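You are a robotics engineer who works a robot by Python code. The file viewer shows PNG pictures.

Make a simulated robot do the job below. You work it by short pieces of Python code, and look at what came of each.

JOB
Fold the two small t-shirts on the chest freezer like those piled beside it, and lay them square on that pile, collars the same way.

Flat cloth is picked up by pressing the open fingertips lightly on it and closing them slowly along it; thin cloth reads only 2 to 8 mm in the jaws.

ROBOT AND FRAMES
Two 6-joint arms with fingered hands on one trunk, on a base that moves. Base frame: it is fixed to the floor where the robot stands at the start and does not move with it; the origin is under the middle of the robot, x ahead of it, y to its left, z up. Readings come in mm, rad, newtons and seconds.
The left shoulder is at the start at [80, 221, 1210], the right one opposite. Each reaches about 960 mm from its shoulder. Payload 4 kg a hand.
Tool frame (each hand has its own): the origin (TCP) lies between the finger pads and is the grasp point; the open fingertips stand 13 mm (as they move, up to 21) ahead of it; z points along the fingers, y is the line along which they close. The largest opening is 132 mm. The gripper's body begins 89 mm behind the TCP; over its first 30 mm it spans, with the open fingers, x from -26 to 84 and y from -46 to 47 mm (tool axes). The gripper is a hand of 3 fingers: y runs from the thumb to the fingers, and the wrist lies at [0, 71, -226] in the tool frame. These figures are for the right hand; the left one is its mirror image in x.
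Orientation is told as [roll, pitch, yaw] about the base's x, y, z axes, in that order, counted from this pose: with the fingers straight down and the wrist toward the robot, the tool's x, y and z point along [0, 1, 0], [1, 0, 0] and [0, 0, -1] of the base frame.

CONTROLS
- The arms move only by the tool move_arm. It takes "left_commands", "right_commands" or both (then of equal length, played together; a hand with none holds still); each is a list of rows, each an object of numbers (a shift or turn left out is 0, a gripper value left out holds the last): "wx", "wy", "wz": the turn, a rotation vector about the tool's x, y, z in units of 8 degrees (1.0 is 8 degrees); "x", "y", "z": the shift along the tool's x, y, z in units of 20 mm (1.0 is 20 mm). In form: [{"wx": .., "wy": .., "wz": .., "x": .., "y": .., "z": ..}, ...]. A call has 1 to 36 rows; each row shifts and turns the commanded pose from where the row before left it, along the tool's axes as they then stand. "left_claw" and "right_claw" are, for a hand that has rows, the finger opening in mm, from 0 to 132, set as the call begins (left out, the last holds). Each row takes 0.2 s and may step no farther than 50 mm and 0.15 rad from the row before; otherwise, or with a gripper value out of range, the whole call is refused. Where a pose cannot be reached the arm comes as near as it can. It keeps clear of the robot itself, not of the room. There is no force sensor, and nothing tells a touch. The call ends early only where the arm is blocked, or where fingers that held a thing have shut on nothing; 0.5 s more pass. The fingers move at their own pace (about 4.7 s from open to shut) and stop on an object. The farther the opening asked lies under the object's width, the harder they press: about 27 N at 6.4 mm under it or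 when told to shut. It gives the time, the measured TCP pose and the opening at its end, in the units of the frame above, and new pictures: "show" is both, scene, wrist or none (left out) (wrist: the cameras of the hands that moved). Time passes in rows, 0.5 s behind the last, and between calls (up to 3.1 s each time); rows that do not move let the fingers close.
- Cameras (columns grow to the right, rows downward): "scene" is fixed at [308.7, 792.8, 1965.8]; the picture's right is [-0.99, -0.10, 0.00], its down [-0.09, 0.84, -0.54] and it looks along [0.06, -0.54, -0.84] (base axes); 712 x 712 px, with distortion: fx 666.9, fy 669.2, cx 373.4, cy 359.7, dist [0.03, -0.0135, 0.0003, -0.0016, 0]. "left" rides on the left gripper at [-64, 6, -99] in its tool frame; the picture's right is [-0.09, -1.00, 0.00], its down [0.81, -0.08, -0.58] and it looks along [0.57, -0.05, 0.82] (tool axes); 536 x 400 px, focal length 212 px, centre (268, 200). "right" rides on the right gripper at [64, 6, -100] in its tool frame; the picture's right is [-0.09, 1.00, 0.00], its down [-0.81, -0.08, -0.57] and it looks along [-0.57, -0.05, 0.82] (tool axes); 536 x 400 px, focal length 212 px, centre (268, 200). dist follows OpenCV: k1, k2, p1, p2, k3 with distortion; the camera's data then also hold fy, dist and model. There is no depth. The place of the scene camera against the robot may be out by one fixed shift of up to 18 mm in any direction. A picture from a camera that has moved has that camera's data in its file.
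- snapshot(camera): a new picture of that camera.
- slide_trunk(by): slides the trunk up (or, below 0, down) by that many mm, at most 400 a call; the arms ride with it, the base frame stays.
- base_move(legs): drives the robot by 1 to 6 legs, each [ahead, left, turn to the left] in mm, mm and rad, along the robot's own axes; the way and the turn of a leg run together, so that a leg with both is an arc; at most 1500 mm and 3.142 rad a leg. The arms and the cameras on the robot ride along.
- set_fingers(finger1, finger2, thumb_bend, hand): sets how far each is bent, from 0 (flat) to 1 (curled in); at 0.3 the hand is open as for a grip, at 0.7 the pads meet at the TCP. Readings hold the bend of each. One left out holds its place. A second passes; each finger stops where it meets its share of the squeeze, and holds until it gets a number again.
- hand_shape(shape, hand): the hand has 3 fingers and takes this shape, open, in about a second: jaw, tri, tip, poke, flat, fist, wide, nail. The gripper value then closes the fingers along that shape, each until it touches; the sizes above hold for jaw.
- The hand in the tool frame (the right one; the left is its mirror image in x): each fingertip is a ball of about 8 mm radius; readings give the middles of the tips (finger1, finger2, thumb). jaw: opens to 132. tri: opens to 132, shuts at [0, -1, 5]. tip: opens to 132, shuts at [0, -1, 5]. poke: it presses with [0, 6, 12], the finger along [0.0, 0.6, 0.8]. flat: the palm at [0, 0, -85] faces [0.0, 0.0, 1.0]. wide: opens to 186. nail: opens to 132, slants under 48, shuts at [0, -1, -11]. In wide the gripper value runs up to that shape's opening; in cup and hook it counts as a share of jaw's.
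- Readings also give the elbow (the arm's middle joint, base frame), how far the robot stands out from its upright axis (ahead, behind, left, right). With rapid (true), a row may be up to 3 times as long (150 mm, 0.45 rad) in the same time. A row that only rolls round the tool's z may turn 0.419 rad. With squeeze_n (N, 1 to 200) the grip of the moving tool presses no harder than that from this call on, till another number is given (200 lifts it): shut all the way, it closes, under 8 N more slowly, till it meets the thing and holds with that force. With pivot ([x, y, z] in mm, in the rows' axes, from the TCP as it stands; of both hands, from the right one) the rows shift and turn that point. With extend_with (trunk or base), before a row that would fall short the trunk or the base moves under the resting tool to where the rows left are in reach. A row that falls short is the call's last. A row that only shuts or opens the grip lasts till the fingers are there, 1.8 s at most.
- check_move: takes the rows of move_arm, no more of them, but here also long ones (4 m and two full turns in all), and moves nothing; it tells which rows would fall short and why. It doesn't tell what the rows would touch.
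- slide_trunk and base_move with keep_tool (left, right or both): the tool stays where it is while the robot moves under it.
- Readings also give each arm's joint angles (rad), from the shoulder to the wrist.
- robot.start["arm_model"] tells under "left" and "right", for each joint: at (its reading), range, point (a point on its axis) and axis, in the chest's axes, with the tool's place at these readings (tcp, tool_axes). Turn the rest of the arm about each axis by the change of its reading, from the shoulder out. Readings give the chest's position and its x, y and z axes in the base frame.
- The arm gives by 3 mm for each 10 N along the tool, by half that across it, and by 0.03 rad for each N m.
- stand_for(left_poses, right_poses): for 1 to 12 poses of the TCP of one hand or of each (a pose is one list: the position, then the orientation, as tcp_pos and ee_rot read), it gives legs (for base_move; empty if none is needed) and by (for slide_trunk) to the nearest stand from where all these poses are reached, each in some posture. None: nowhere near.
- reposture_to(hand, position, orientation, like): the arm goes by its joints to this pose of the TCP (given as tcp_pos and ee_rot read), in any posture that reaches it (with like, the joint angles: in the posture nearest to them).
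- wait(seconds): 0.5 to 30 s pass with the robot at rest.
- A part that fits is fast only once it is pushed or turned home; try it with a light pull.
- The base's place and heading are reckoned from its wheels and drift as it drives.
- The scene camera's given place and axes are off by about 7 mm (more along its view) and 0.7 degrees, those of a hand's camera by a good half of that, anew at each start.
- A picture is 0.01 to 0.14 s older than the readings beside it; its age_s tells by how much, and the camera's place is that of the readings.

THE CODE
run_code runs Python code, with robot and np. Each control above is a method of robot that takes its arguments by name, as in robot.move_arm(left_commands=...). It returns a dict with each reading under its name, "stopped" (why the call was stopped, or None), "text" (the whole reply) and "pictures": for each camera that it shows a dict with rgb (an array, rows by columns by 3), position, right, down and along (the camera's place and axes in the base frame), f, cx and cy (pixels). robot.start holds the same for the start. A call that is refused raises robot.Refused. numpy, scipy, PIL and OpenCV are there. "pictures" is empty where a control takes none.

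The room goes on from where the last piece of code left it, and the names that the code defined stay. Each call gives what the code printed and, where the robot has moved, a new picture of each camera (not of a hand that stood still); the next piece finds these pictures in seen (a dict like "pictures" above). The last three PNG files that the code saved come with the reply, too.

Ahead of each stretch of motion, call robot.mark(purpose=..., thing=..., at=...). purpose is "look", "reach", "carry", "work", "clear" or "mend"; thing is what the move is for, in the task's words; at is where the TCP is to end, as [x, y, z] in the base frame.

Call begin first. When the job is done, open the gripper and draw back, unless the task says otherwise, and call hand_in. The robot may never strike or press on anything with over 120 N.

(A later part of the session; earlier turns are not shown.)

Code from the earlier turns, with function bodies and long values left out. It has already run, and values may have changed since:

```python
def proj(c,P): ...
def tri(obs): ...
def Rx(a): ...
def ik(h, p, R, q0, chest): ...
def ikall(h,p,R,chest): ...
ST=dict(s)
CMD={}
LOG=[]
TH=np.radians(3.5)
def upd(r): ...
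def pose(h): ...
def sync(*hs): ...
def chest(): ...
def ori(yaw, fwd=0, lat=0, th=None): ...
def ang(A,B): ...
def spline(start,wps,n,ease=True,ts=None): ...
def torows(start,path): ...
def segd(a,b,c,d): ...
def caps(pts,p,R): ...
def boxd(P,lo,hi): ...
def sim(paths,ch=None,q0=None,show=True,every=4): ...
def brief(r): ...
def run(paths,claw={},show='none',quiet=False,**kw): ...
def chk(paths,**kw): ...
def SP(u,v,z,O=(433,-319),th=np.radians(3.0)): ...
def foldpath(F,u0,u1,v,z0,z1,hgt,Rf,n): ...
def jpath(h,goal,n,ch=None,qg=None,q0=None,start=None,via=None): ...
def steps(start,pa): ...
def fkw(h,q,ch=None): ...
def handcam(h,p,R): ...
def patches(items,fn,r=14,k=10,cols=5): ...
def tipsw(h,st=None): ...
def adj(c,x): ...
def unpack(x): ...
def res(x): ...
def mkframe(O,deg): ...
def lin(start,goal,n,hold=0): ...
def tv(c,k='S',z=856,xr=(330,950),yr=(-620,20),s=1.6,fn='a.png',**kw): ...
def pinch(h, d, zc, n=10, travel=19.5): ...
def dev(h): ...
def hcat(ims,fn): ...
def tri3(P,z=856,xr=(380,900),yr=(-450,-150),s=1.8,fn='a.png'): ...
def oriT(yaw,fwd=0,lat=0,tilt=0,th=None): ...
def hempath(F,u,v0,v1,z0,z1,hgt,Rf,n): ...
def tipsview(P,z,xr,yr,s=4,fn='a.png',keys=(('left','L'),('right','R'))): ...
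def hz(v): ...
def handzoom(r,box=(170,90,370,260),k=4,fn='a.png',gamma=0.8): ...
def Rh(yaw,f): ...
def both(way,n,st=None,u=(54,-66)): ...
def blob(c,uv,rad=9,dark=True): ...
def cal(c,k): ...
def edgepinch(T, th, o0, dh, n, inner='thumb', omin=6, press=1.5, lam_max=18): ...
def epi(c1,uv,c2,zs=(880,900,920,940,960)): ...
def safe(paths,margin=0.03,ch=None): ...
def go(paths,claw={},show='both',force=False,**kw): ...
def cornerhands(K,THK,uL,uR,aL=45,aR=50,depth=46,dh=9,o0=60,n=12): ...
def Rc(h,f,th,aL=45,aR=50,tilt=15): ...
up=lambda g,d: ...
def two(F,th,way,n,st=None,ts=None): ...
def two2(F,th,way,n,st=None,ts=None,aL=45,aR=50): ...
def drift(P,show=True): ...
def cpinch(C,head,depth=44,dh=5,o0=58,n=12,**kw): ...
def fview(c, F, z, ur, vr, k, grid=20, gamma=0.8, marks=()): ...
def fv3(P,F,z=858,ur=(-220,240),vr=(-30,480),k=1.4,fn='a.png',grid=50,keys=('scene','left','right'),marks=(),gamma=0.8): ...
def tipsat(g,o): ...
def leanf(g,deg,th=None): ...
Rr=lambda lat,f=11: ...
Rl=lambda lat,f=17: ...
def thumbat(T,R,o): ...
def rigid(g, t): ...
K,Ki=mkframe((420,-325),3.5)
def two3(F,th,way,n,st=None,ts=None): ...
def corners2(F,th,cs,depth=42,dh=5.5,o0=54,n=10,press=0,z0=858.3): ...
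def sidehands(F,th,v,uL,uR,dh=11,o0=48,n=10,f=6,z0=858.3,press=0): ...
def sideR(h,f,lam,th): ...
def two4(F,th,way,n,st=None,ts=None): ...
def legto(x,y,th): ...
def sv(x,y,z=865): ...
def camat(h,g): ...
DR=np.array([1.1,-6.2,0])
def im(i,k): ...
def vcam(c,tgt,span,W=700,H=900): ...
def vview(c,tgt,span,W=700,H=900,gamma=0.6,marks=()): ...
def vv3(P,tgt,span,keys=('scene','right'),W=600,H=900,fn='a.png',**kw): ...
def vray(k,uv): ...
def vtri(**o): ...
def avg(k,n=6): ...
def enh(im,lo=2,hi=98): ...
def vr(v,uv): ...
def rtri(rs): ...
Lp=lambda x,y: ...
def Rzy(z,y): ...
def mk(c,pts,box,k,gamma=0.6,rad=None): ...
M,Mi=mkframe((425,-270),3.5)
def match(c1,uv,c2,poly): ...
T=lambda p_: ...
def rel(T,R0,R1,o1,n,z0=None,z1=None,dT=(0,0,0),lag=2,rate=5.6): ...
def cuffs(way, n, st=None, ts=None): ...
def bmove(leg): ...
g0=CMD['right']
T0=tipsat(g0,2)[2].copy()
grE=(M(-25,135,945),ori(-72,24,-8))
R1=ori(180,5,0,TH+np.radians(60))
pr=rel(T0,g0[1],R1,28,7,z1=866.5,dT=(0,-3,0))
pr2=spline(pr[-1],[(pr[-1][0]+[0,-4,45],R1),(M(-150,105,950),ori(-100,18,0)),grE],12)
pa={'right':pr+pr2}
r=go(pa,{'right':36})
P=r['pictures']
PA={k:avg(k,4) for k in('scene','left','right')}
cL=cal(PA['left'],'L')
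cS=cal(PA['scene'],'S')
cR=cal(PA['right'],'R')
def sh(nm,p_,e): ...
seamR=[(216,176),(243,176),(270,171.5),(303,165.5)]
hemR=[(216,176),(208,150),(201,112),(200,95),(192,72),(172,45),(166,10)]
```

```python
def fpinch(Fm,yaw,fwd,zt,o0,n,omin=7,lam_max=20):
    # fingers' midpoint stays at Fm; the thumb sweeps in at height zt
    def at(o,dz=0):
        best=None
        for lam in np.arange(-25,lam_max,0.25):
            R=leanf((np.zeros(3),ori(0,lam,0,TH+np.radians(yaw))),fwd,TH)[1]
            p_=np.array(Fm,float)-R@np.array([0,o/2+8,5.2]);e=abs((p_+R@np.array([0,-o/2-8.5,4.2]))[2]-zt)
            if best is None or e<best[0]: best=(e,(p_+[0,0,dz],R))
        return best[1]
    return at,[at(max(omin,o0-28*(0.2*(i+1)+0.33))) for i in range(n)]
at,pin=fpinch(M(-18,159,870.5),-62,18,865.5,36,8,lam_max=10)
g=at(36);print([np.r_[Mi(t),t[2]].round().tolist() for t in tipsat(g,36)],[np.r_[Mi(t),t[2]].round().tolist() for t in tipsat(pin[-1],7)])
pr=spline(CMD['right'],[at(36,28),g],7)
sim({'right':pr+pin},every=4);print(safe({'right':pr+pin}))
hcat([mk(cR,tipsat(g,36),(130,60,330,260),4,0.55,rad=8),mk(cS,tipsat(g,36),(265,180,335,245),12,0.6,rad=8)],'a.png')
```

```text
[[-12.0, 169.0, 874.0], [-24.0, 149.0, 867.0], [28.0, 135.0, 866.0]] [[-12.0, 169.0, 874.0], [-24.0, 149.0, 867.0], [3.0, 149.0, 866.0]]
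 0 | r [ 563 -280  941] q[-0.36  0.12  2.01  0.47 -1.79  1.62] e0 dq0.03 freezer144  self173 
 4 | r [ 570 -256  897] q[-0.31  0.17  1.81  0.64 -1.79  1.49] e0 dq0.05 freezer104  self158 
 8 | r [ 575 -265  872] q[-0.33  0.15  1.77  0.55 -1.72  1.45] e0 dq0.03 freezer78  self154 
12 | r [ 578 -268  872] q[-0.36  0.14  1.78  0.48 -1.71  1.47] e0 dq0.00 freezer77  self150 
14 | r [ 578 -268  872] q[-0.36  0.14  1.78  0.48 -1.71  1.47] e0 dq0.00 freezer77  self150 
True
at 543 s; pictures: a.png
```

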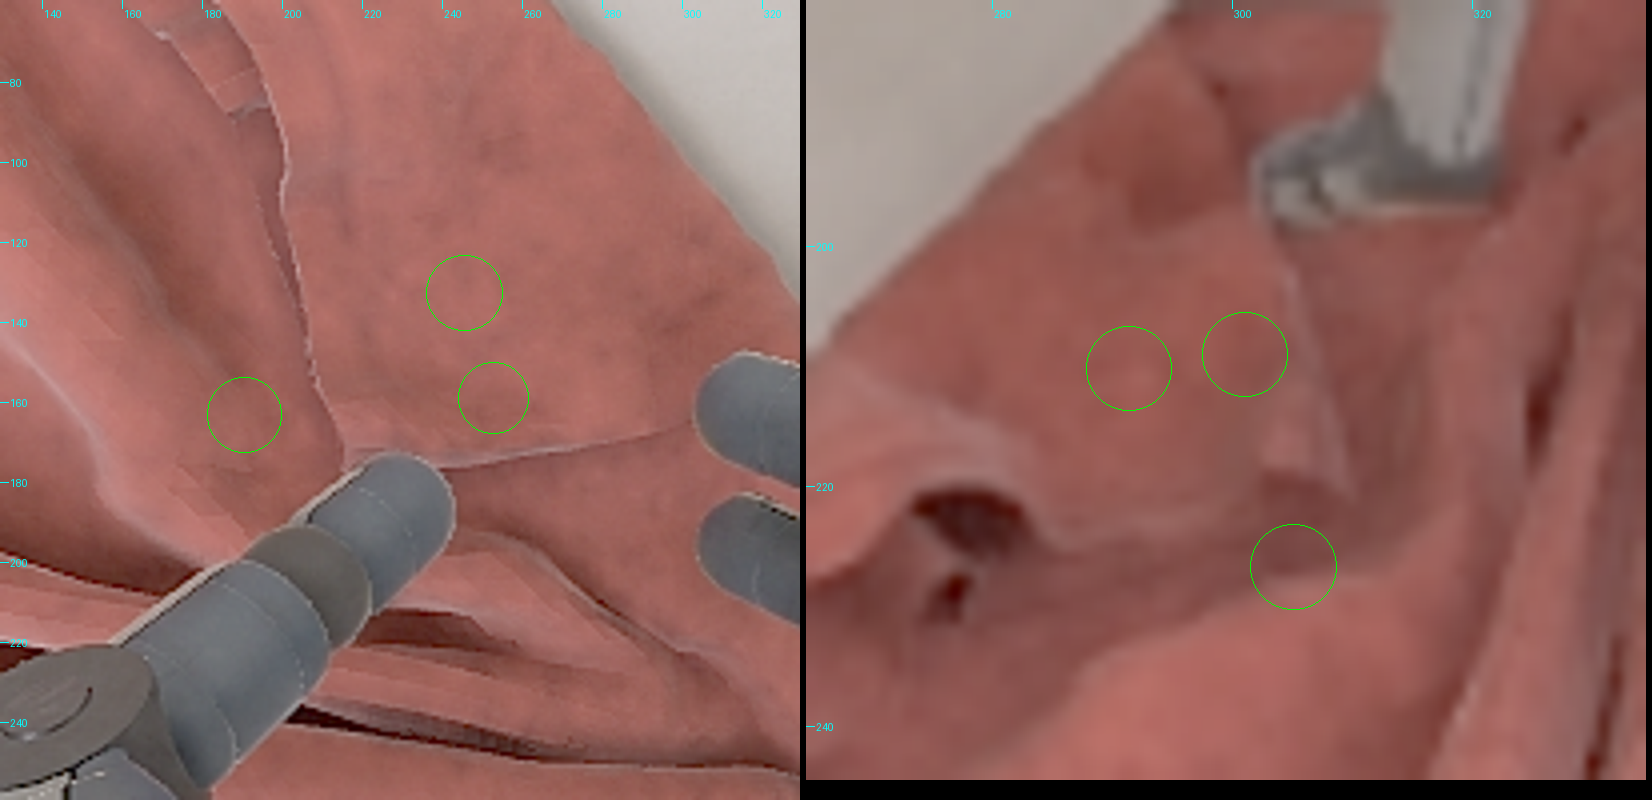

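```python
at,pin=fpinch(M(-18,159,870.5),-62,17,866,32,8,lam_max=10)
g=at(32);pr=spline(CMD['right'],[at(32,28),g],7)
robot.mark(purpose='reach',thing='red t-shirt, right hem corner',at=g[0].round().tolist())
r=go({'right':pr},{'right':32},show='wrist');Pa=r['pictures'];Pa['left']=robot.snapshot(camera='left')['pictures']['left']
hcat([mk(Pa['right'],[],(170,70,370,270),4.2,0.55),mk(Pa['left'],[],(400,140,490,240),8.4,0.6)],'a.png')
```

```text
t 544.5 stopped None
left [490.9 -53.2 873.6] dev [ 0.99  0.43 -0.4 ] rot0.003 open 0.0 q [ 0.34 -0.23  2.03  1.09 -1.46  1.77] tips [[-11.9, 5.5, 6.2], [12.0, 4.9, 4.3], [0.0, -6.3, 3.6]]
right [ 572.6 -257.3  872.1] dev [ 1.47  0.69 -0.7 ] rot0.003 open 31.8 q [-0.32  0.16  1.75  0.63 -1.75  1.46] tips [[11.4, 24.3, 4.9], [-12.0, 23.2, 4.4], [0.0, -24.8, 4.6]]
at 544 s; pictures: scene, right, a.png
```

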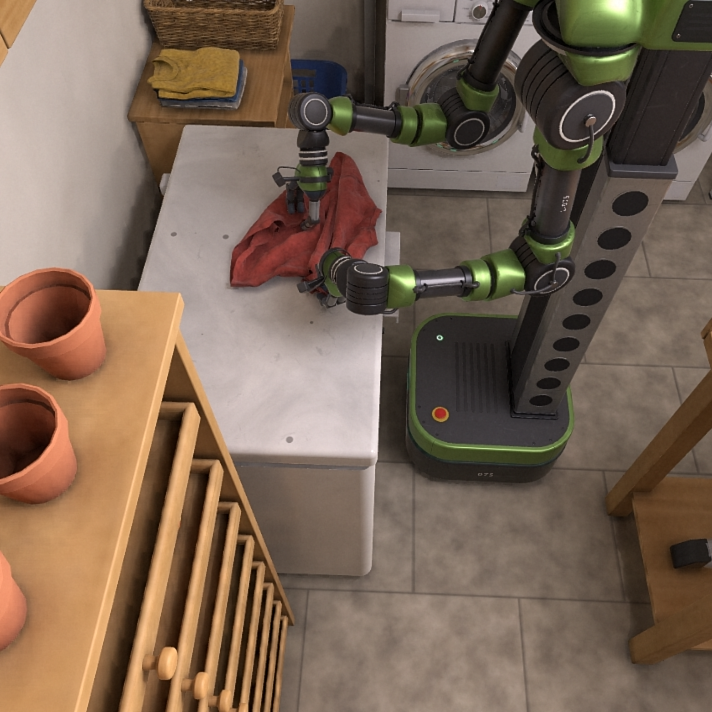

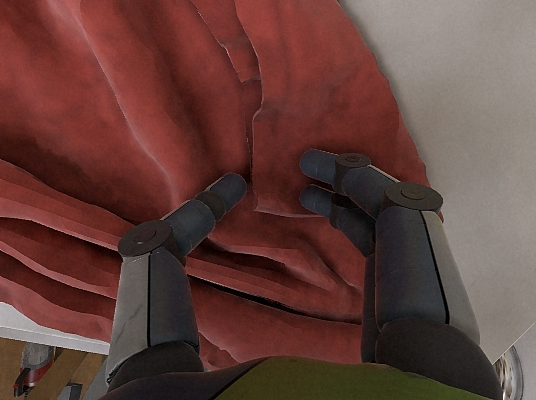

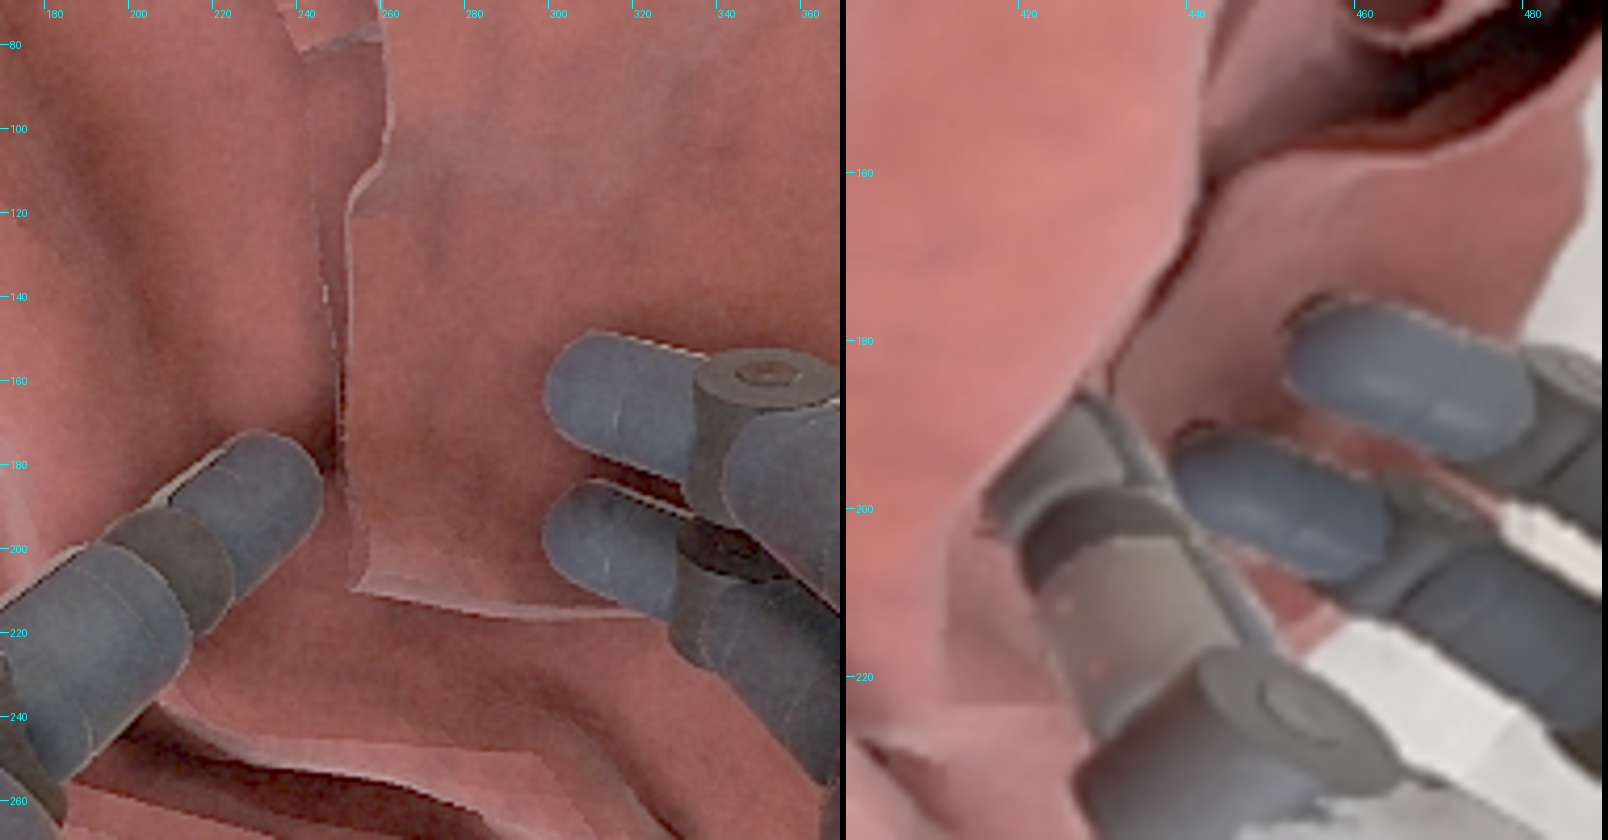

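```python
g0=CMD['right'];T0=tipsat(g0,32)[2].copy();T0[2]+=0.5
def tp_(o):
    best=None
    for lam in np.arange(-25,8,0.25):
        R=leanf((np.zeros(3),ori(0,lam,0,TH+np.radians(-62))),17,TH)[1];g=thumbat(T0,R,o);e=abs(tipsat(g,o)[:2,2].mean()-871)
        if best is None or e<best[0]: best=(e,g)
    return best[1]
pin=[tp_(max(6,32-28*(0.2*(i+1)+0.33))) for i in range(7)]
r=go({'right':pin},{'right':0},show='wrist');Pa=r['pictures']
g1=CMD['right']
r=go({'right':spline(g1,[(g1[0]+M(-8,12,28)-M(0,0,0),g1[1])],4)},show='wrist');Pb=r['pictures'];Pb['left']=robot.snapshot(camera='left')['pictures']['left']
hcat([mk(Pa['right'],[],(190,90,350,270),3.8,0.55),mk(Pb['right'],[],(190,90,350,270),3.8,0.55),mk(Pb['left'],[],(400,140,520,260),5.6,0.6)],'a.png')
```

```text
t 546.4 stopped None
left [490.9 -53.1 873.6] dev [ 0.99  0.53 -0.4 ] rot0.003 open 0.0 q [ 0.34 -0.23  2.03  1.09 -1.46  1.77] tips [[-11.9, 5.5, 6.2], [12.0, 4.9, 4.3], [0.0, -6.3, 3.6]]
right [ 564.9 -245.6  872.3] dev [ 1.1   0.85 -0.83] rot0.002 open 0.0 q [-0.41  0.14  1.78  0.48 -1.7   1.52] tips [[12.4, 2.7, 6.9], [-11.8, 6.9, 6.5], [-0.2, -6.4, 6.4]]
t 547.8 stopped None
left [490.9 -53.1 873.6] dev [ 0.99  0.53 -0.4 ] rot0.003 open 0.0 q [ 0.34 -0.23  2.03  1.09 -1.46  1.77] tips [[-11.9, 5.5, 6.2], [12.0, 4.9, 4.3], [0.0, -6.3, 3.6]]
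right [ 577.5 -252.8  900.4] dev [ 1.23  0.9  -0.73] rot0.001 open 0.0 q [-0.39  0.19  1.81  0.5  -1.78  1.54] tips [[12.3, -1.5, 4.6], [-11.4, 5.9, 5.0], [0.1, -0.4, 4.0]]
at 548 s; pictures: scene, right, a.png
```

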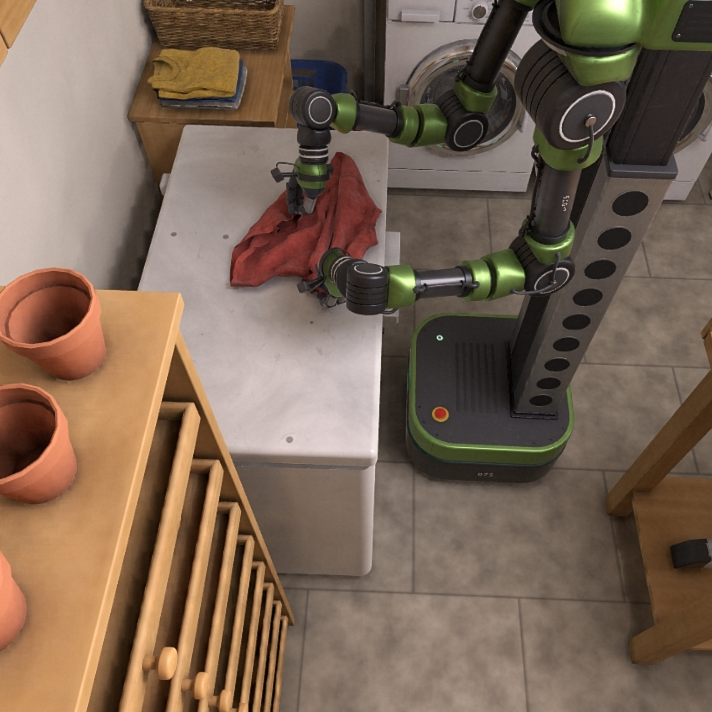

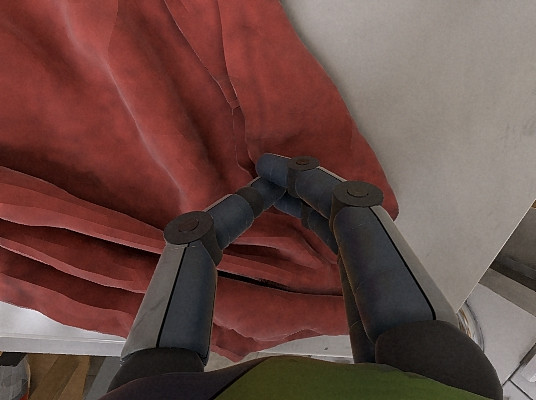

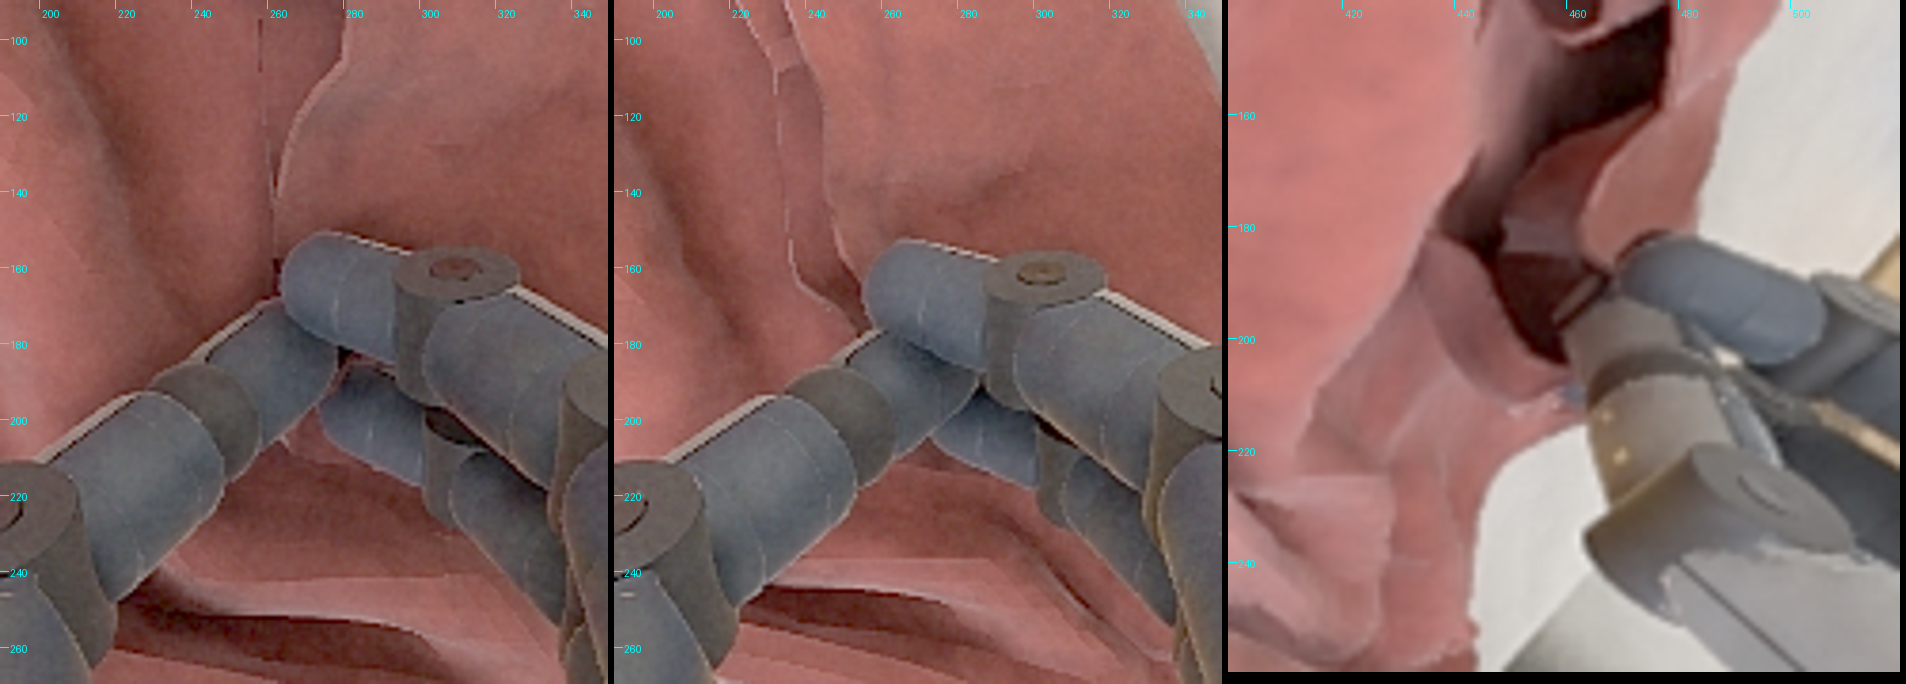

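```python
grE=(M(-148,385,885),ori(-72,18,16))
pr=spline(CMD['right'],[(M(-45,215,935),ori(-64,17,3)),(M(-100,305,928),ori(-68,17,10)),grE],15)
sim({'right':pr},every=5);ok=safe({'right':pr});print(np.linalg.norm(grE[0]-CMD['left'][0]))
if ok:
    robot.mark(purpose='work',thing='red t-shirt, turn the hem corner out flat',at=grE[0].round().tolist())
    r=go({'right':pr});P=r['pictures'];P['left']=robot.snapshot(camera='left')['pictures']['left'];P24=P
    fv3(P,M,z=860,ur=(-280,260),vr=(-60,480),k=1.2,gamma=0.6,fn='a.png')
```

```text
0 | r [ 584 -260  908] q[-0.35  0.2   1.81  0.53 -1.8   1.52] e0 dq0.04 freezer113  self159 
 5 | r [ 661 -313  935] q[-0.12  0.37  1.63  0.74 -1.86  1.42] e0 dq0.07 freezer142  self255 
10 | r [ 768 -368  918] q[ 0.05  0.62  1.13  0.87 -1.72  1.2 ] e0 dq0.12 freezer123  self342 
14 | r [ 818 -394  885] q[ 0.12  0.84  0.6   0.94 -1.55  0.95] e0 dq0.14 freezer88  self342 
473.2546883021868
t 552.3 stopped None
left [491.  -53.6 873.7] dev [ 1.09  0.03 -0.3 ] rot0.003 open 0.0 q [ 0.34 -0.23  2.03  1.1  -1.46  1.77] tips [[-11.9, 5.5, 6.2], [12.0, 4.9, 4.3], [0.0, -6.3, 3.6]]
right [ 819.7 -393.4  884.6] dev [ 1.38  0.82 -0.4 ] rot0.008 open 0.0 q [ 0.11  0.83  0.63  0.93 -1.55  0.97] tips [[11.8, -1.8, 4.2], [-11.4, 5.9, 5.0], [0.2, 0.5, 3.3]]
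at 552 s; pictures: scene, right, a.png
```

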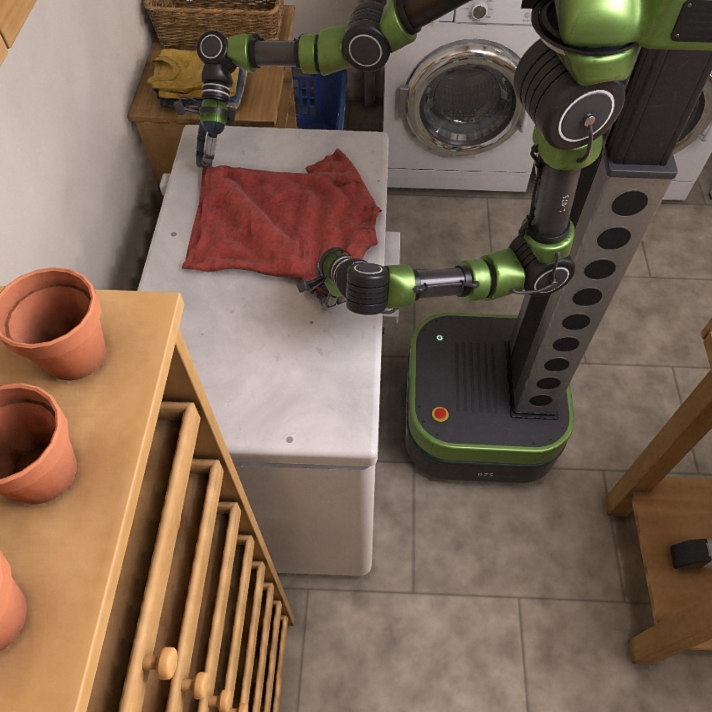

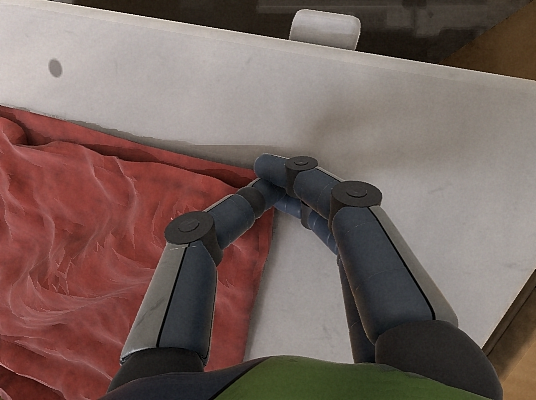

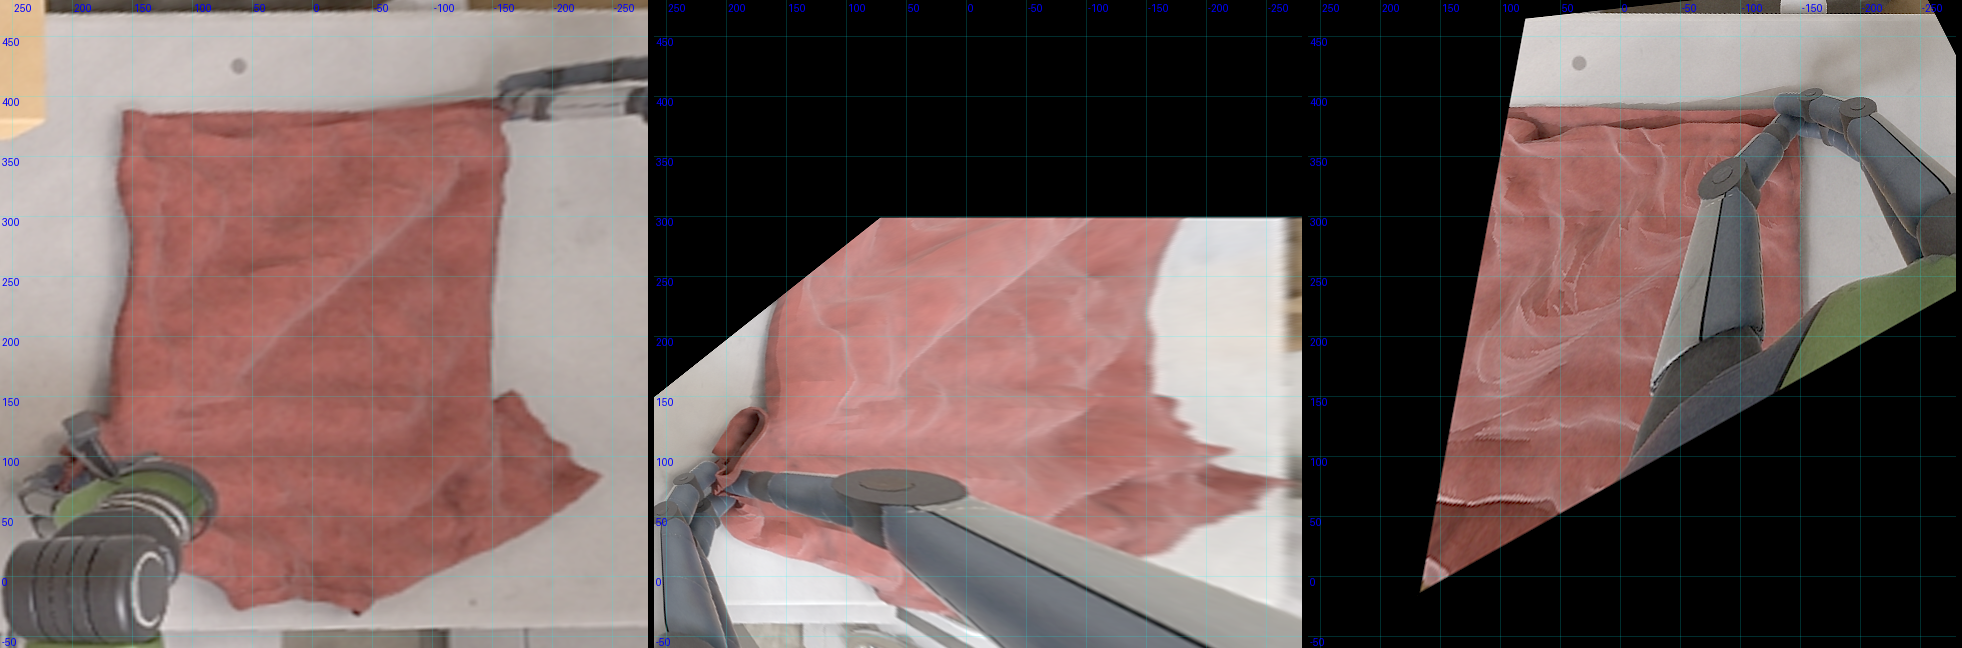

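```python
for i in list(range(4,27))+list(range(60,104)):
    r=LOG[i];s=f'{i} t{r["time"]:.0f} ch{r["chest position"][2]:.0f} b{np.round(r["robot x, y, heading"][:2]).astype(int)} '
    for h in('left','right'):
        p_=np.array(r[h+'_tcp_pos']);s+=f'| {Ki(p_).round().astype(int)} {p_[2]:.0f} rot{np.degrees(r[h+"_ee_rot"]).round().astype(int)} o{r[h+"_opening"]:.0f} '
    print(s,'P' if r.get('pictures') else '')
```

```text
4 t19 ch1360 b[  54 -307] | [365  92] 1000 rot[-34 -10 100] o39 | [-231  337] 990 rot[ 12   0 -86] o132  P
5 t24 ch1360 b[  54 -307] | [-133   29] 921 rot[ 0  0 93] o39 | [-227  337] 925 rot[  0   0 -87] o40  P
6 t27 ch1360 b[  54 -307] | [-115   20] 865 rot[ 0  0 93] o37 | [-196  318] 866 rot[  0   0 -87] o35  P
7 t29 ch1360 b[  54 -307] | [-101   20] 866 rot[ 0  0 93] o0 | [-181  319] 868 rot[  0   0 -87] o0  P
8 t32 ch1360 b[  54 -307] | [-69  21] 891 rot[ 0 20 94] o0 | [-53 318] 960 rot[  7 -17 -87] o0  P
9 t35 ch1360 b[  54 -307] | [-47  21] 876 rot[ 0 35 94] o0 | [ 32 318] 880 rot[ 12 -30 -87] o0  P
10 t36 ch1360 b[  54 -307] | [-30  21] 878 rot[ 0 12 94] o37 | [ 50 318] 880 rot[  8 -12 -87] o37  P
11 t39 ch1360 b[  54 -307] | [66 25] 914 rot[-5  5 93] o37 | [139 317] 905 rot[  8  -5 -87] o37  P
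12 t45 ch1360 b[  54 -307] | [237 317] 875 rot[ 0  0 94] o50 | [155  15] 872 rot[  0   0 -86] o50  P
13 t47 ch1360 b[  54 -307] | [217 317] 867 rot[ 0  0 94] o0 | [135  16] 867 rot[  0   0 -86] o0  P
14 t52 ch1360 b[  54 -307] | [-16 320] 884 rot[-12 -30  94] o0 | [48 17] 878 rot[  0  35 -86] o0  P
15 t53 ch1360 b[  54 -307] | [ 14 318] 881 rot[-10 -28  94] o0 | [75 16] 877 rot[  0  33 -86] o0  P
16 t56 ch1360 b[  54 -307] | [136 306] 942 rot[-6 -8 94] o0 | [83 15] 885 rot[  0  28 -86] o0  P
17 t58 ch1360 b[  54 -307] | [ 48 314] 880 rot[ -9 -28  94] o0 | [70 15] 877 rot[  0  33 -86] o0  P
18 t62 ch1360 b[  54 -307] | [-57 315] 917 rot[-12  -3  94] o38 | [-1 23] 928 rot[  8   3 -86] o36  P
19 t67 ch1360 b[  54 -307] | [84  1] 881 rot[  0   5 140] o52 | [-56   7] 880 rot[   0    5 -130] o51  P
20 t69 ch1360 b[  54 -307] | [66 13] 866 rot[  0   5 140] o8 | [-39  20] 867 rot[   0    5 -130] o0  P
21 t72 ch1360 b[  54 -307] | [70 44] 931 rot[ -2   7 139] o6 | [-38  50] 931 rot[   2    7 -130] o0  P
22 t76 ch1360 b[  54 -307] | [100 356] 923 rot[  7  -2 140] o3 | [-19 365] 923 rot[  -6   -2 -130] o0  P
23 t80 ch1360 b[  54 -307] | [100 333] 899 rot[ 10  -4 140] o3 | [-21 343] 899 rot[  -9   -6 -130] o0  P
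24 t83 ch1360 b[  54 -307] | [ 84 123] 986 rot[ -6  10 139] o3 | [-37 132] 986 rot[   6   11 -129] o0  P
25 t86 ch1360 b[  54 -307] | [101 337] 898 rot[ 10  -5 140] o3 | [-21 347] 899 rot[  -9   -5 -130] o0  P
26 t91 ch1360 b[  54 -307] | [107 457] 925 rot[-12  16 138] o34 | [ -9 466] 926 rot[  11   17 -128] o33  P
60 t234 ch1280 b[  49 -308] | [208 419] 936 rot[ -8  10 127] o34 | [-191  418] 936 rot[   8   10 -120] o36  
61 t239 ch1280 b[  49 -308] | [-85 174] 896 rot[ 0 -1 80] o38 | [-109  431] 917 rot[ 15   0 -78] o45  P
62 t240 ch1280 b[  49 -308] | [-84 175] 868 rot[ 0 -1 80] o38 | [-103  463] 879 rot[ 22   0 -78] o45  P
63 t246 ch1280 b[  49 -308] | [-94 170] 890 rot[ 0 -1 80] o0 | [-96 465] 889 rot[ 22   0 -78] o0  P
64 t251 ch1280 b[  49 -308] | [ 17 153] 878 rot[-6 14 88] o0 | [-27 455] 880 rot[ 22 -25 -78] o0  P
65 t255 ch1280 b[  49 -308] | [ 30 152] 877 rot[-6 14 90] o0 | [-25 454] 878 rot[ 22 -25 -78] o0  
66 t259 ch1280 b[  49 -308] | [134 157] 913 rot[ -3   0 102] o31 | [ 47 423] 924 rot[ 18  -5 -78] o33  P
67 t264 ch1280 b[  49 -308] | [180 416] 895 rot[ -6   2 102] o45 | [174 123] 898 rot[  0  -4 -88] o46  P
68 t266 ch1280 b[  49 -308] | [180 415] 867 rot[ -6   2 102] o46 | [173 123] 867 rot[  0  -4 -88] o46  
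69 t268 ch1280 b[  49 -308] | [160 419] 866 rot[ -6   6 102] o0 | [152 123] 867 rot[  0 -12 -88] o0  
70 t270 ch1280 b[  49 -308] | [172 417] 887 rot[ -9  -2 102] o0 | [151 123] 892 rot[  0   2 -87] o0  P
71 t274 ch1280 b[  49 -308] | [ 93 428] 877 rot[-21 -25 102] o0 | [  3 148] 884 rot[  0  25 -84] o0  P
72 t276 ch1280 b[  49 -308] | [ 86 429] 877 rot[-21 -22 102] o0 | [  3 148] 881 rot[  1  22 -84] o0  
73 t282 ch1280 b[  49 -308] | [ 66 415] 928 rot[-15   3 102] o31 | [ 27 151] 925 rot[ 10   0 -80] o36  P
74 t284 ch1280 b[  49 -308] | [ 66 415] 928 rot[-15   3 102] o31 | [ 31 142] 875 rot[  8   0 -78] o36  P
75 t287 ch1280 b[  49 -308] | [ 66 415] 928 rot[-15   3 102] o31 | [ 14 146] 895 rot[  9   0 -80] o0  P
76 t288 ch1280 b[  49 -308] | [ 66 415] 928 rot[-15   3 102] o31 | [ 18 144] 876 rot[  8   0 -78] o0  
77 t291 ch1280 b[  49 -308] | [ 66 415] 928 rot[-15   3 102] o31 | [ 37 142] 886 rot[  8   0 -78] o30  P
78 t295 ch1280 b[  49 -308] | [ 65 415] 928 rot[-15   3 102] o31 | [-102  172] 920 rot[ 24  -3 -80] o40  P
79 t297 ch1340 b[  49 -308] | [ 66 415] 988 rot[-15   3 102] o31 | [-102  172] 979 rot[ 24  -3 -80] o40  
80 t300 ch1340 b[  49 -308] | [  5 360] 868 rot[ -2   0 115] o50 | [-75 184] 882 rot[ 11  -1 -75] o27  P
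81 t300 ch1340 b[  49 -308] | [  5 360] 868 rot[ -2   0 115] o50 | [-75 184] 878 rot[ 11  -1 -75] o27  
82 t303 ch1340 b[  49 -308] | [  5 360] 868 rot[ -2   0 115] o50 | [-87 187] 896 rot[ 11   0 -75] o0  P
83 t306 ch1340 b[  49 -308] | [  5 359] 868 rot[ -2   0 115] o49 | [-64 217] 879 rot[ 14  -1 -65] o38  P
84 t308 ch1340 b[  49 -308] | [  5 359] 868 rot[ -2   0 115] o50 | [-80 223] 893 rot[ 14  -1 -65] o0  P
85 t310 ch1340 b[  49 -308] | [  5 359] 868 rot[ -2   0 115] o50 | [-49 202] 898 rot[ 14   7 -65] o0  P
86 t312 ch1340 b[  49 -308] | [  5 359] 868 rot[ -2   0 115] o50 | [-48 201] 893 rot[ 16  28 -64] o0  
87 t314 ch1340 b[  49 -308] | [  5 359] 868 rot[ -2   0 115] o50 | [-49 203] 896 rot[ 16  28 -64] o37  P
88 t316 ch1340 b[  49 -308] | [  5 359] 868 rot[ -2   0 115] o50 | [-60 207] 895 rot[ 16  28 -64] o0  
89 t317 ch1340 b[  49 -308] | [  5 359] 868 rot[ -2   0 115] o50 | [-77 218] 896 rot[ 16  29 -64] o0  P
90 t319 ch1340 b[  49 -308] | [  5 359] 868 rot[ -2   0 115] o50 | [-101  248] 887 rot[ 16  32 -69] o0  P
91 t320 ch1340 b[  49 -308] | [  5 359] 868 rot[ -2   0 115] o50 | [-91 240] 887 rot[ 17  25 -69] o0  
92 t324 ch1340 b[  49 -308] | [  5 359] 868 rot[ -2   0 115] o51 | [-98 197] 919 rot[ 17   0 -69] o44  P
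93 t326 ch1340 b[  49 -308] | [  5 359] 868 rot[ -2   0 115] o50 | [-93 208] 886 rot[ 16  -3 -69] o44  
94 t329 ch1340 b[  49 -308] | [  5 359] 868 rot[ -2   0 115] o50 | [-112  214] 897 rot[ 17   8 -69] o0  P
95 t330 ch1340 b[  49 -308] | [  5 359] 868 rot[ -2   0 115] o50 | [-134  230] 886 rot[ 17  32 -69] o0  P
96 t337 ch1340 b[  49 -308] | [  5 359] 868 rot[ -2   0 115] o51 | [-114  261] 906 rot[ 22  -5 -69] o29  P
97 t340 ch1340 b[  49 -308] | [  5 359] 868 rot[ -2   0 115] o50 | [-111  181] 871 rot[  7   0 -78] o43  P
98 t340 ch1340 b[  49 -308] | [  5 359] 867 rot[ -2   0 115] o50 | [-110  180] 870 rot[  7   0 -78] o45  
99 t343 ch1340 b[  49 -308] | [  1 305] 867 rot[-2  0 83] o51 | [-6 92] 870 rot[   7    0 -109] o43  P
100 t345 ch1340 b[  49 -308] | [  1 305] 900 rot[-2  0 83] o50 | [-5 92] 902 rot[   7    0 -109] o43  
101 t349 ch1340 b[  49 -308] | [72  9] 898 rot[  0   4 136] o53 | [-73   9] 898 rot[   0    4 -127] o53  P
102 t351 ch1340 b[  49 -308] | [72 17] 867 rot[  0   4 137] o53 | [-74  17] 868 rot[   0    4 -128] o53  
103 t353 ch1340 b[  49 -308] | [55 33] 867 rot[  0  13 136] o0 | [-57  32] 867 rot[   0   13 -128] o0
at 552 s; pictures: none, as the robot has not moved
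```

```python
print(drift(P24))
g0=CMD['left'];T0=tipsat(g0,2)[2].copy()
R1=ori(180,5,0,TH-np.radians(66))
pl=rel(T0,g0[1],R1,30,7,z1=866.5,dT=M(9,0,0)-M(0,0,0))
print([tipsat(g,o)[:,2].round().tolist() for g,o in zip(pl,[2,2,7,13,19,24,30])])
glE=(M(-175,100,935),ori(112,10,0))
pl2=spline(pl[-1],[(pl[-1][0]+[0,6,45],R1),(M(60,95,960),ori(113,10,0)),glE],16)
gr0=CMD['right'];gr1=(M(-150,388,876),ori(-74,19,12))
pa={'left':pl+pl2,'right':spline(gr0,[gr1],5)+[gr1]*18};sim(pa,every=4);ok=safe(pa);chk(pa)
```

```text
right 0 [  0.52 -10.42]
[  0.52 -10.42   0.  ]
[[864.0, 866.0, 873.0], [863.0, 865.0, 871.0], [861.0, 862.0, 869.0], [859.0, 860.0, 867.0], [859.0, 859.0, 867.0], [860.0, 860.0, 866.0], [861.0, 861.0, 866.0]]
 0 | l [490 -52 873] q[ 0.32 -0.21  2.03  1.04 -1.48  1.81] e0 dq0.06 freezer76 | r [ 819 -394  884] q[ 0.11  0.83  0.62  0.93 -1.54  0.97] e0 dq0.01 freezer86  self342 
 4 | l [486 -40 867] q[ 0.25 -0.14  2.02  0.85 -1.6   1.92] e0 dq0.04 freezer77 | r [ 821 -396  876] q[ 0.1   0.81  0.65  0.88 -1.5   1.  ] e0 dq0.01 freezer80  self342 
 8 | l [484 -26 909] q[ 0.23 -0.06  2.1   0.79 -1.77  2.04] e0 dq0.05 freezer121 | r [ 821 -396  876] q[ 0.1   0.81  0.65  0.88 -1.5   1.  ] e0 dq0.00 freezer80  self342 
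12 | l [ 502 -119  952] q[-0.08 -0.04  2.22  0.62 -1.65  2.26] e0 dq0.14 freezer163 | r [ 821 -396  876] q[ 0.1   0.81  0.65  0.88 -1.5   1.  ] e0 dq0.00 freezer80  self277 
16 | l [ 524 -279  959] q[-0.54  0.1   2.07  0.32 -1.45  2.54] e0 dq0.08 freezer169 | r [ 821 -396  876] q[ 0.1   0.81  0.65  0.88 -1.5   1.  ] e0 dq0.00 freezer80  self125 
20 | l [ 534 -400  945] q[-0.76  0.27  1.79  0.18 -1.31  2.69] e0 dq0.07 freezer155 | r [ 821 -396  876] q[ 0.1   0.81  0.65  0.88 -1.5   1.  ] e0 dq0.00 freezer80  self27 
22 | l [ 535 -439  935] q[-0.82  0.33  1.68  0.14 -1.25  2.73] e0 dq0.05 freezer145 | r [ 821 -396  876] q[ 0.1   0.81  0.65  0.88 -1.5   1.  ] e0 dq0.00 freezer80  self-2 !!
left hand would fall short: row 23 (row 23: the arm would meet the other arm; short by 9.0 mm and 0.0 rad; another posture of the arm reaches the last pose; with extend_with the robot looks for a place from which the rows are in reach)
left fingertips at the last pose, as now bent (base frame): [[545.0, -428.0, 930.0], [525.0, -440.0, 928.0], [540.0, -444.0, 931.0]]
right fingertips at the last pose, as now bent (base frame): [[834.0, -390.0, 876.0], [815.0, -403.0, 865.0], [823.0, -395.0, 872.0]]
at 552 s; pictures: scene
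```

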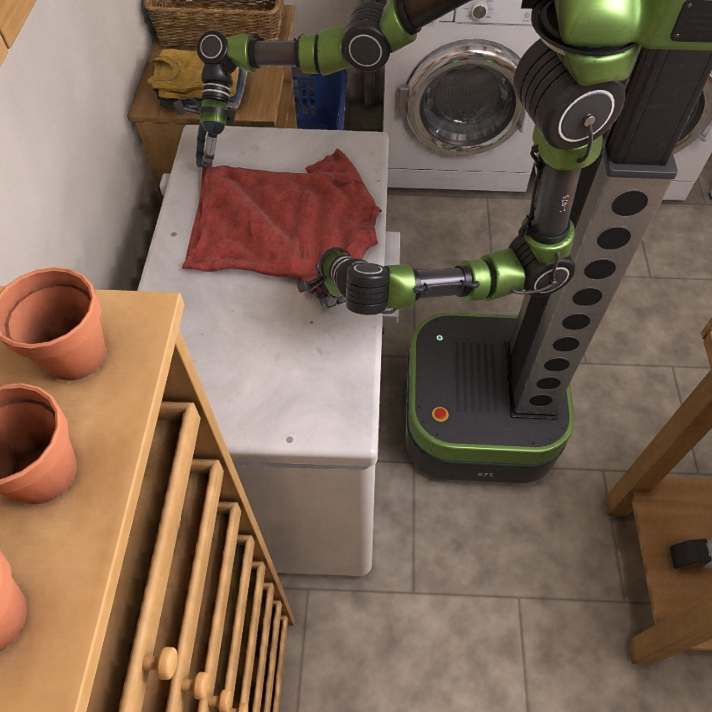

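```python
gr1=(M(-150,386,887),ori(-78,26,36))
glE=(M(-185,108,935),ori(118,8,0))
pl2=spline(pl[-1],[(pl[-1][0]+[0,6,45],R1),(M(60,95,960),ori(115,10,0)),glE],16)
pa={'left':pl+pl2,'right':[gr0]*6+spline(gr0,[gr1],10)+[gr1]*7};q=sim(pa,every=4);ok=safe(pa);chk(pa)
at,pin=edgepinch(M(-180,92,864),TH+np.radians(122),50,5.7,10,inner='fingers',omin=7,press=0)
sim({'left':[at(50,0)]+pin},q0=q,every=5)
```

```text
0 | l [490 -52 873] q[ 0.32 -0.21  2.03  1.04 -1.48  1.81] e0 dq0.06 freezer76 | r [ 818 -394  885] q[ 0.12  0.83  0.61  0.94 -1.55  0.96] e0 dq0.02 freezer88  self342 
 4 | l [486 -40 867] q[ 0.25 -0.14  2.02  0.85 -1.6   1.92] e0 dq0.04 freezer77 | r [ 818 -394  885] q[ 0.12  0.83  0.61  0.94 -1.55  0.96] e0 dq0.00 freezer88  self342 
 8 | l [484 -26 910] q[ 0.23 -0.06  2.1   0.79 -1.77  2.04] e0 dq0.05 freezer121 | r [ 819 -395  886] q[ 0.14  0.81  0.61  1.04 -1.54  0.93] e0 dq0.04 freezer84  self342 
12 | l [ 503 -123  953] q[-0.1  -0.04  2.22  0.6  -1.63  2.28] e0 dq0.15 freezer164 | r [ 819 -396  886] q[ 0.19  0.79  0.55  1.24 -1.51  0.85] e0 dq0.05 freezer75  self299 
16 | l [ 527 -285  959] q[-0.55  0.12  2.05  0.28 -1.44  2.6 ] e0 dq0.08 freezer170 | r [ 819 -396  887] q[ 0.21  0.79  0.49  1.34 -1.5   0.79] e0 dq0.00 freezer69  self151 
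20 | l [ 541 -409  945] q[-0.77  0.31  1.75  0.13 -1.29  2.8 ] e0 dq0.08 freezer156 | r [ 819 -396  887] q[ 0.21  0.79  0.49  1.34 -1.5   0.79] e0 dq0.00 freezer69  self52 
22 | l [ 544 -448  935] q[-0.82  0.37  1.62  0.09 -1.23  2.85] e0 dq0.06 freezer146 | r [ 819 -396  887] q[ 0.21  0.79  0.49  1.34 -1.5   0.79] e0 dq0.00 freezer69  self21 
every row is in reach
left fingertips at the last pose, as now bent (base frame): [[553.0, -436.0, 930.0], [533.0, -450.0, 928.0], [548.0, -453.0, 931.0]]
right fingertips at the last pose, as now bent (base frame): [[832.0, -392.0, 890.0], [813.0, -398.0, 874.0], [822.0, -394.0, 884.0]]
 0 | l [ 547 -472  866] q[-0.82  0.5   1.25  0.11 -1.15  2.95] e0 dq0.37 freezer78  self14 
 5 | l [ 537 -457  866] q[-0.83  0.53  1.22  0.09 -1.25  2.96] e0 dq0.02 freezer76  self8 !!
 6 | l [ 535 -455  866] q[-0.83  0.55  1.18  0.08 -1.28  2.96] e0 dq0.04 freezer75  self2 !!
 7 | l [ 535 -455  866] q[-0.83  0.55  1.18  0.08 -1.28  2.96] e0 dq0.00 freezer75  self2 !!
 8 | l [ 535 -455  866] q[-0.83  0.55  1.18  0.08 -1.28  2.96] e0 dq0.00 freezer75  self2 !!
 9 | l [ 535 -455  866] q[-0.83  0.55  1.18  0.08 -1.28  2.96] e0 dq0.00 freezer75  self2 !!
10 | l [ 535 -455  866] q[-0.83  0.55  1.18  0.08 -1.28  2.96] e0 dq0.00 freezer75  self2 !!
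at 552 s; pictures: scene
```

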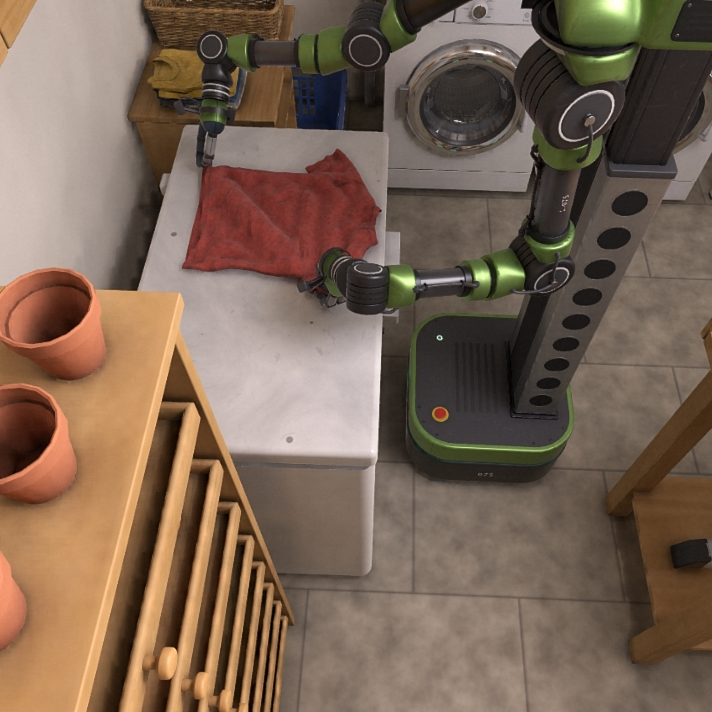

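```python
import inspect
P={k:robot.snapshot(camera=k)['pictures'][k] for k in('scene','left','right')}
print(drift(P),DR)
fv3(P,M,z=856,ur=(-330,300),vr=(-80,480),k=1.1,fn='a.png')
from PIL import Image
Image.fromarray(P['scene']['rgb']).resize((1068,1068)).save('b.png')
```

```text
right 0 [  0.45 -10.6 ]
[  0.45 -10.6    0.  ] [ 1.1 -6.2  0. ]
at 552 s; pictures: b.png
```

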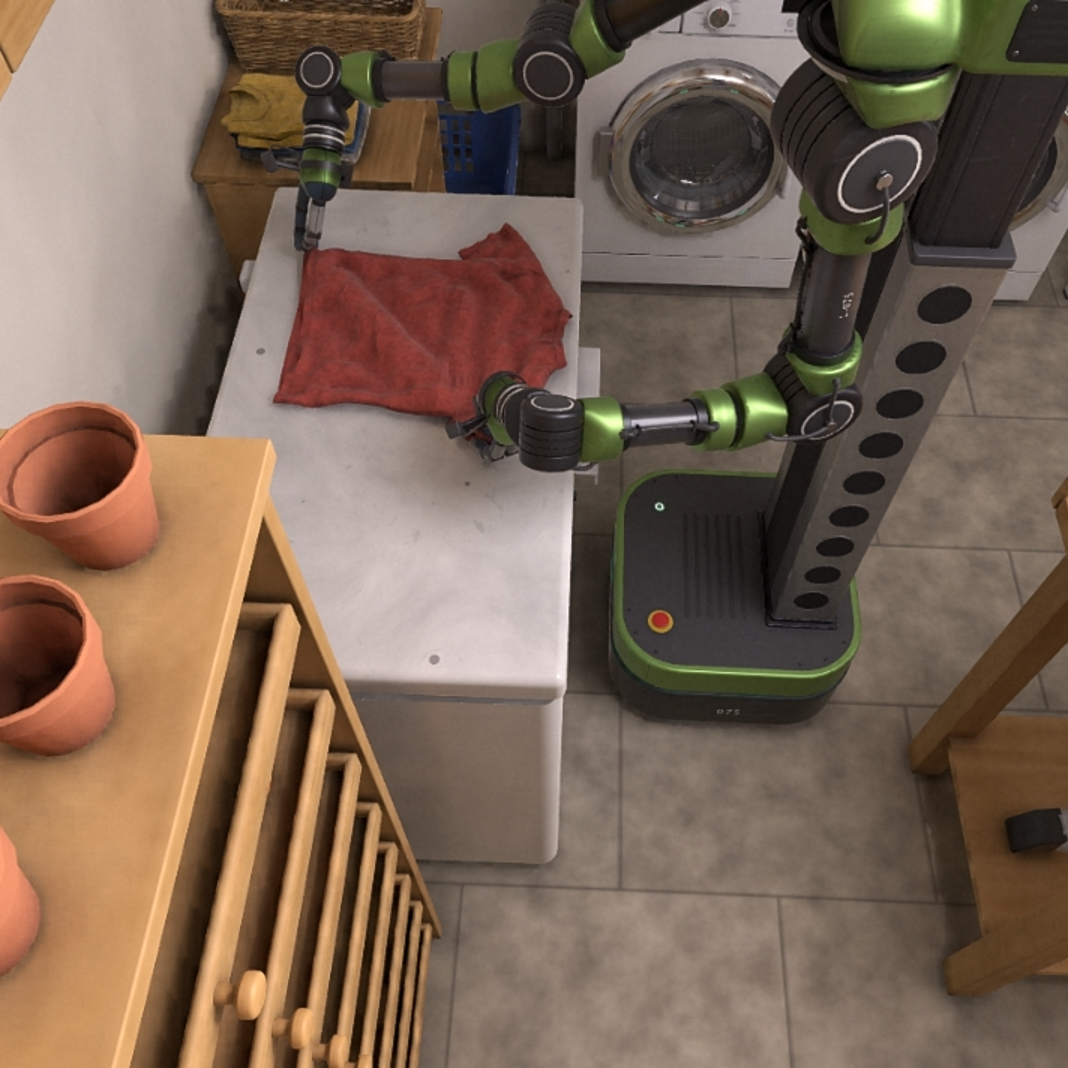

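View /tmp/a.png

```text
The path /tmp/a.png does not exist. Please provide a valid path.
```

```python
import os;print(os.getcwd(),os.listdir('.')[:20])
fv3(P,M,z=856,ur=(-330,300),vr=(-80,480),k=1.0,fn='c.png')
print(ST['left_joint angles'],ST['right_joint angles'],chest())
```

```text
/workdir/runs/start0 ['now.json', '.link', '.new', 'a.png', '.mark', 'c.png', 's.png', 'h.png', '.shown', 'd.png', 'e.png', 'printed.txt', 'pics', 'b.png']
[0.344, -0.234, 0.0, 2.03, 1.096, -1.457, 1.775] [0.11, 0.827, 0.0, 0.634, 0.93, -1.553, 0.97] (52.0, -264.8, 1382.2, 0.052)
at 552 s; pictures: c.png
```

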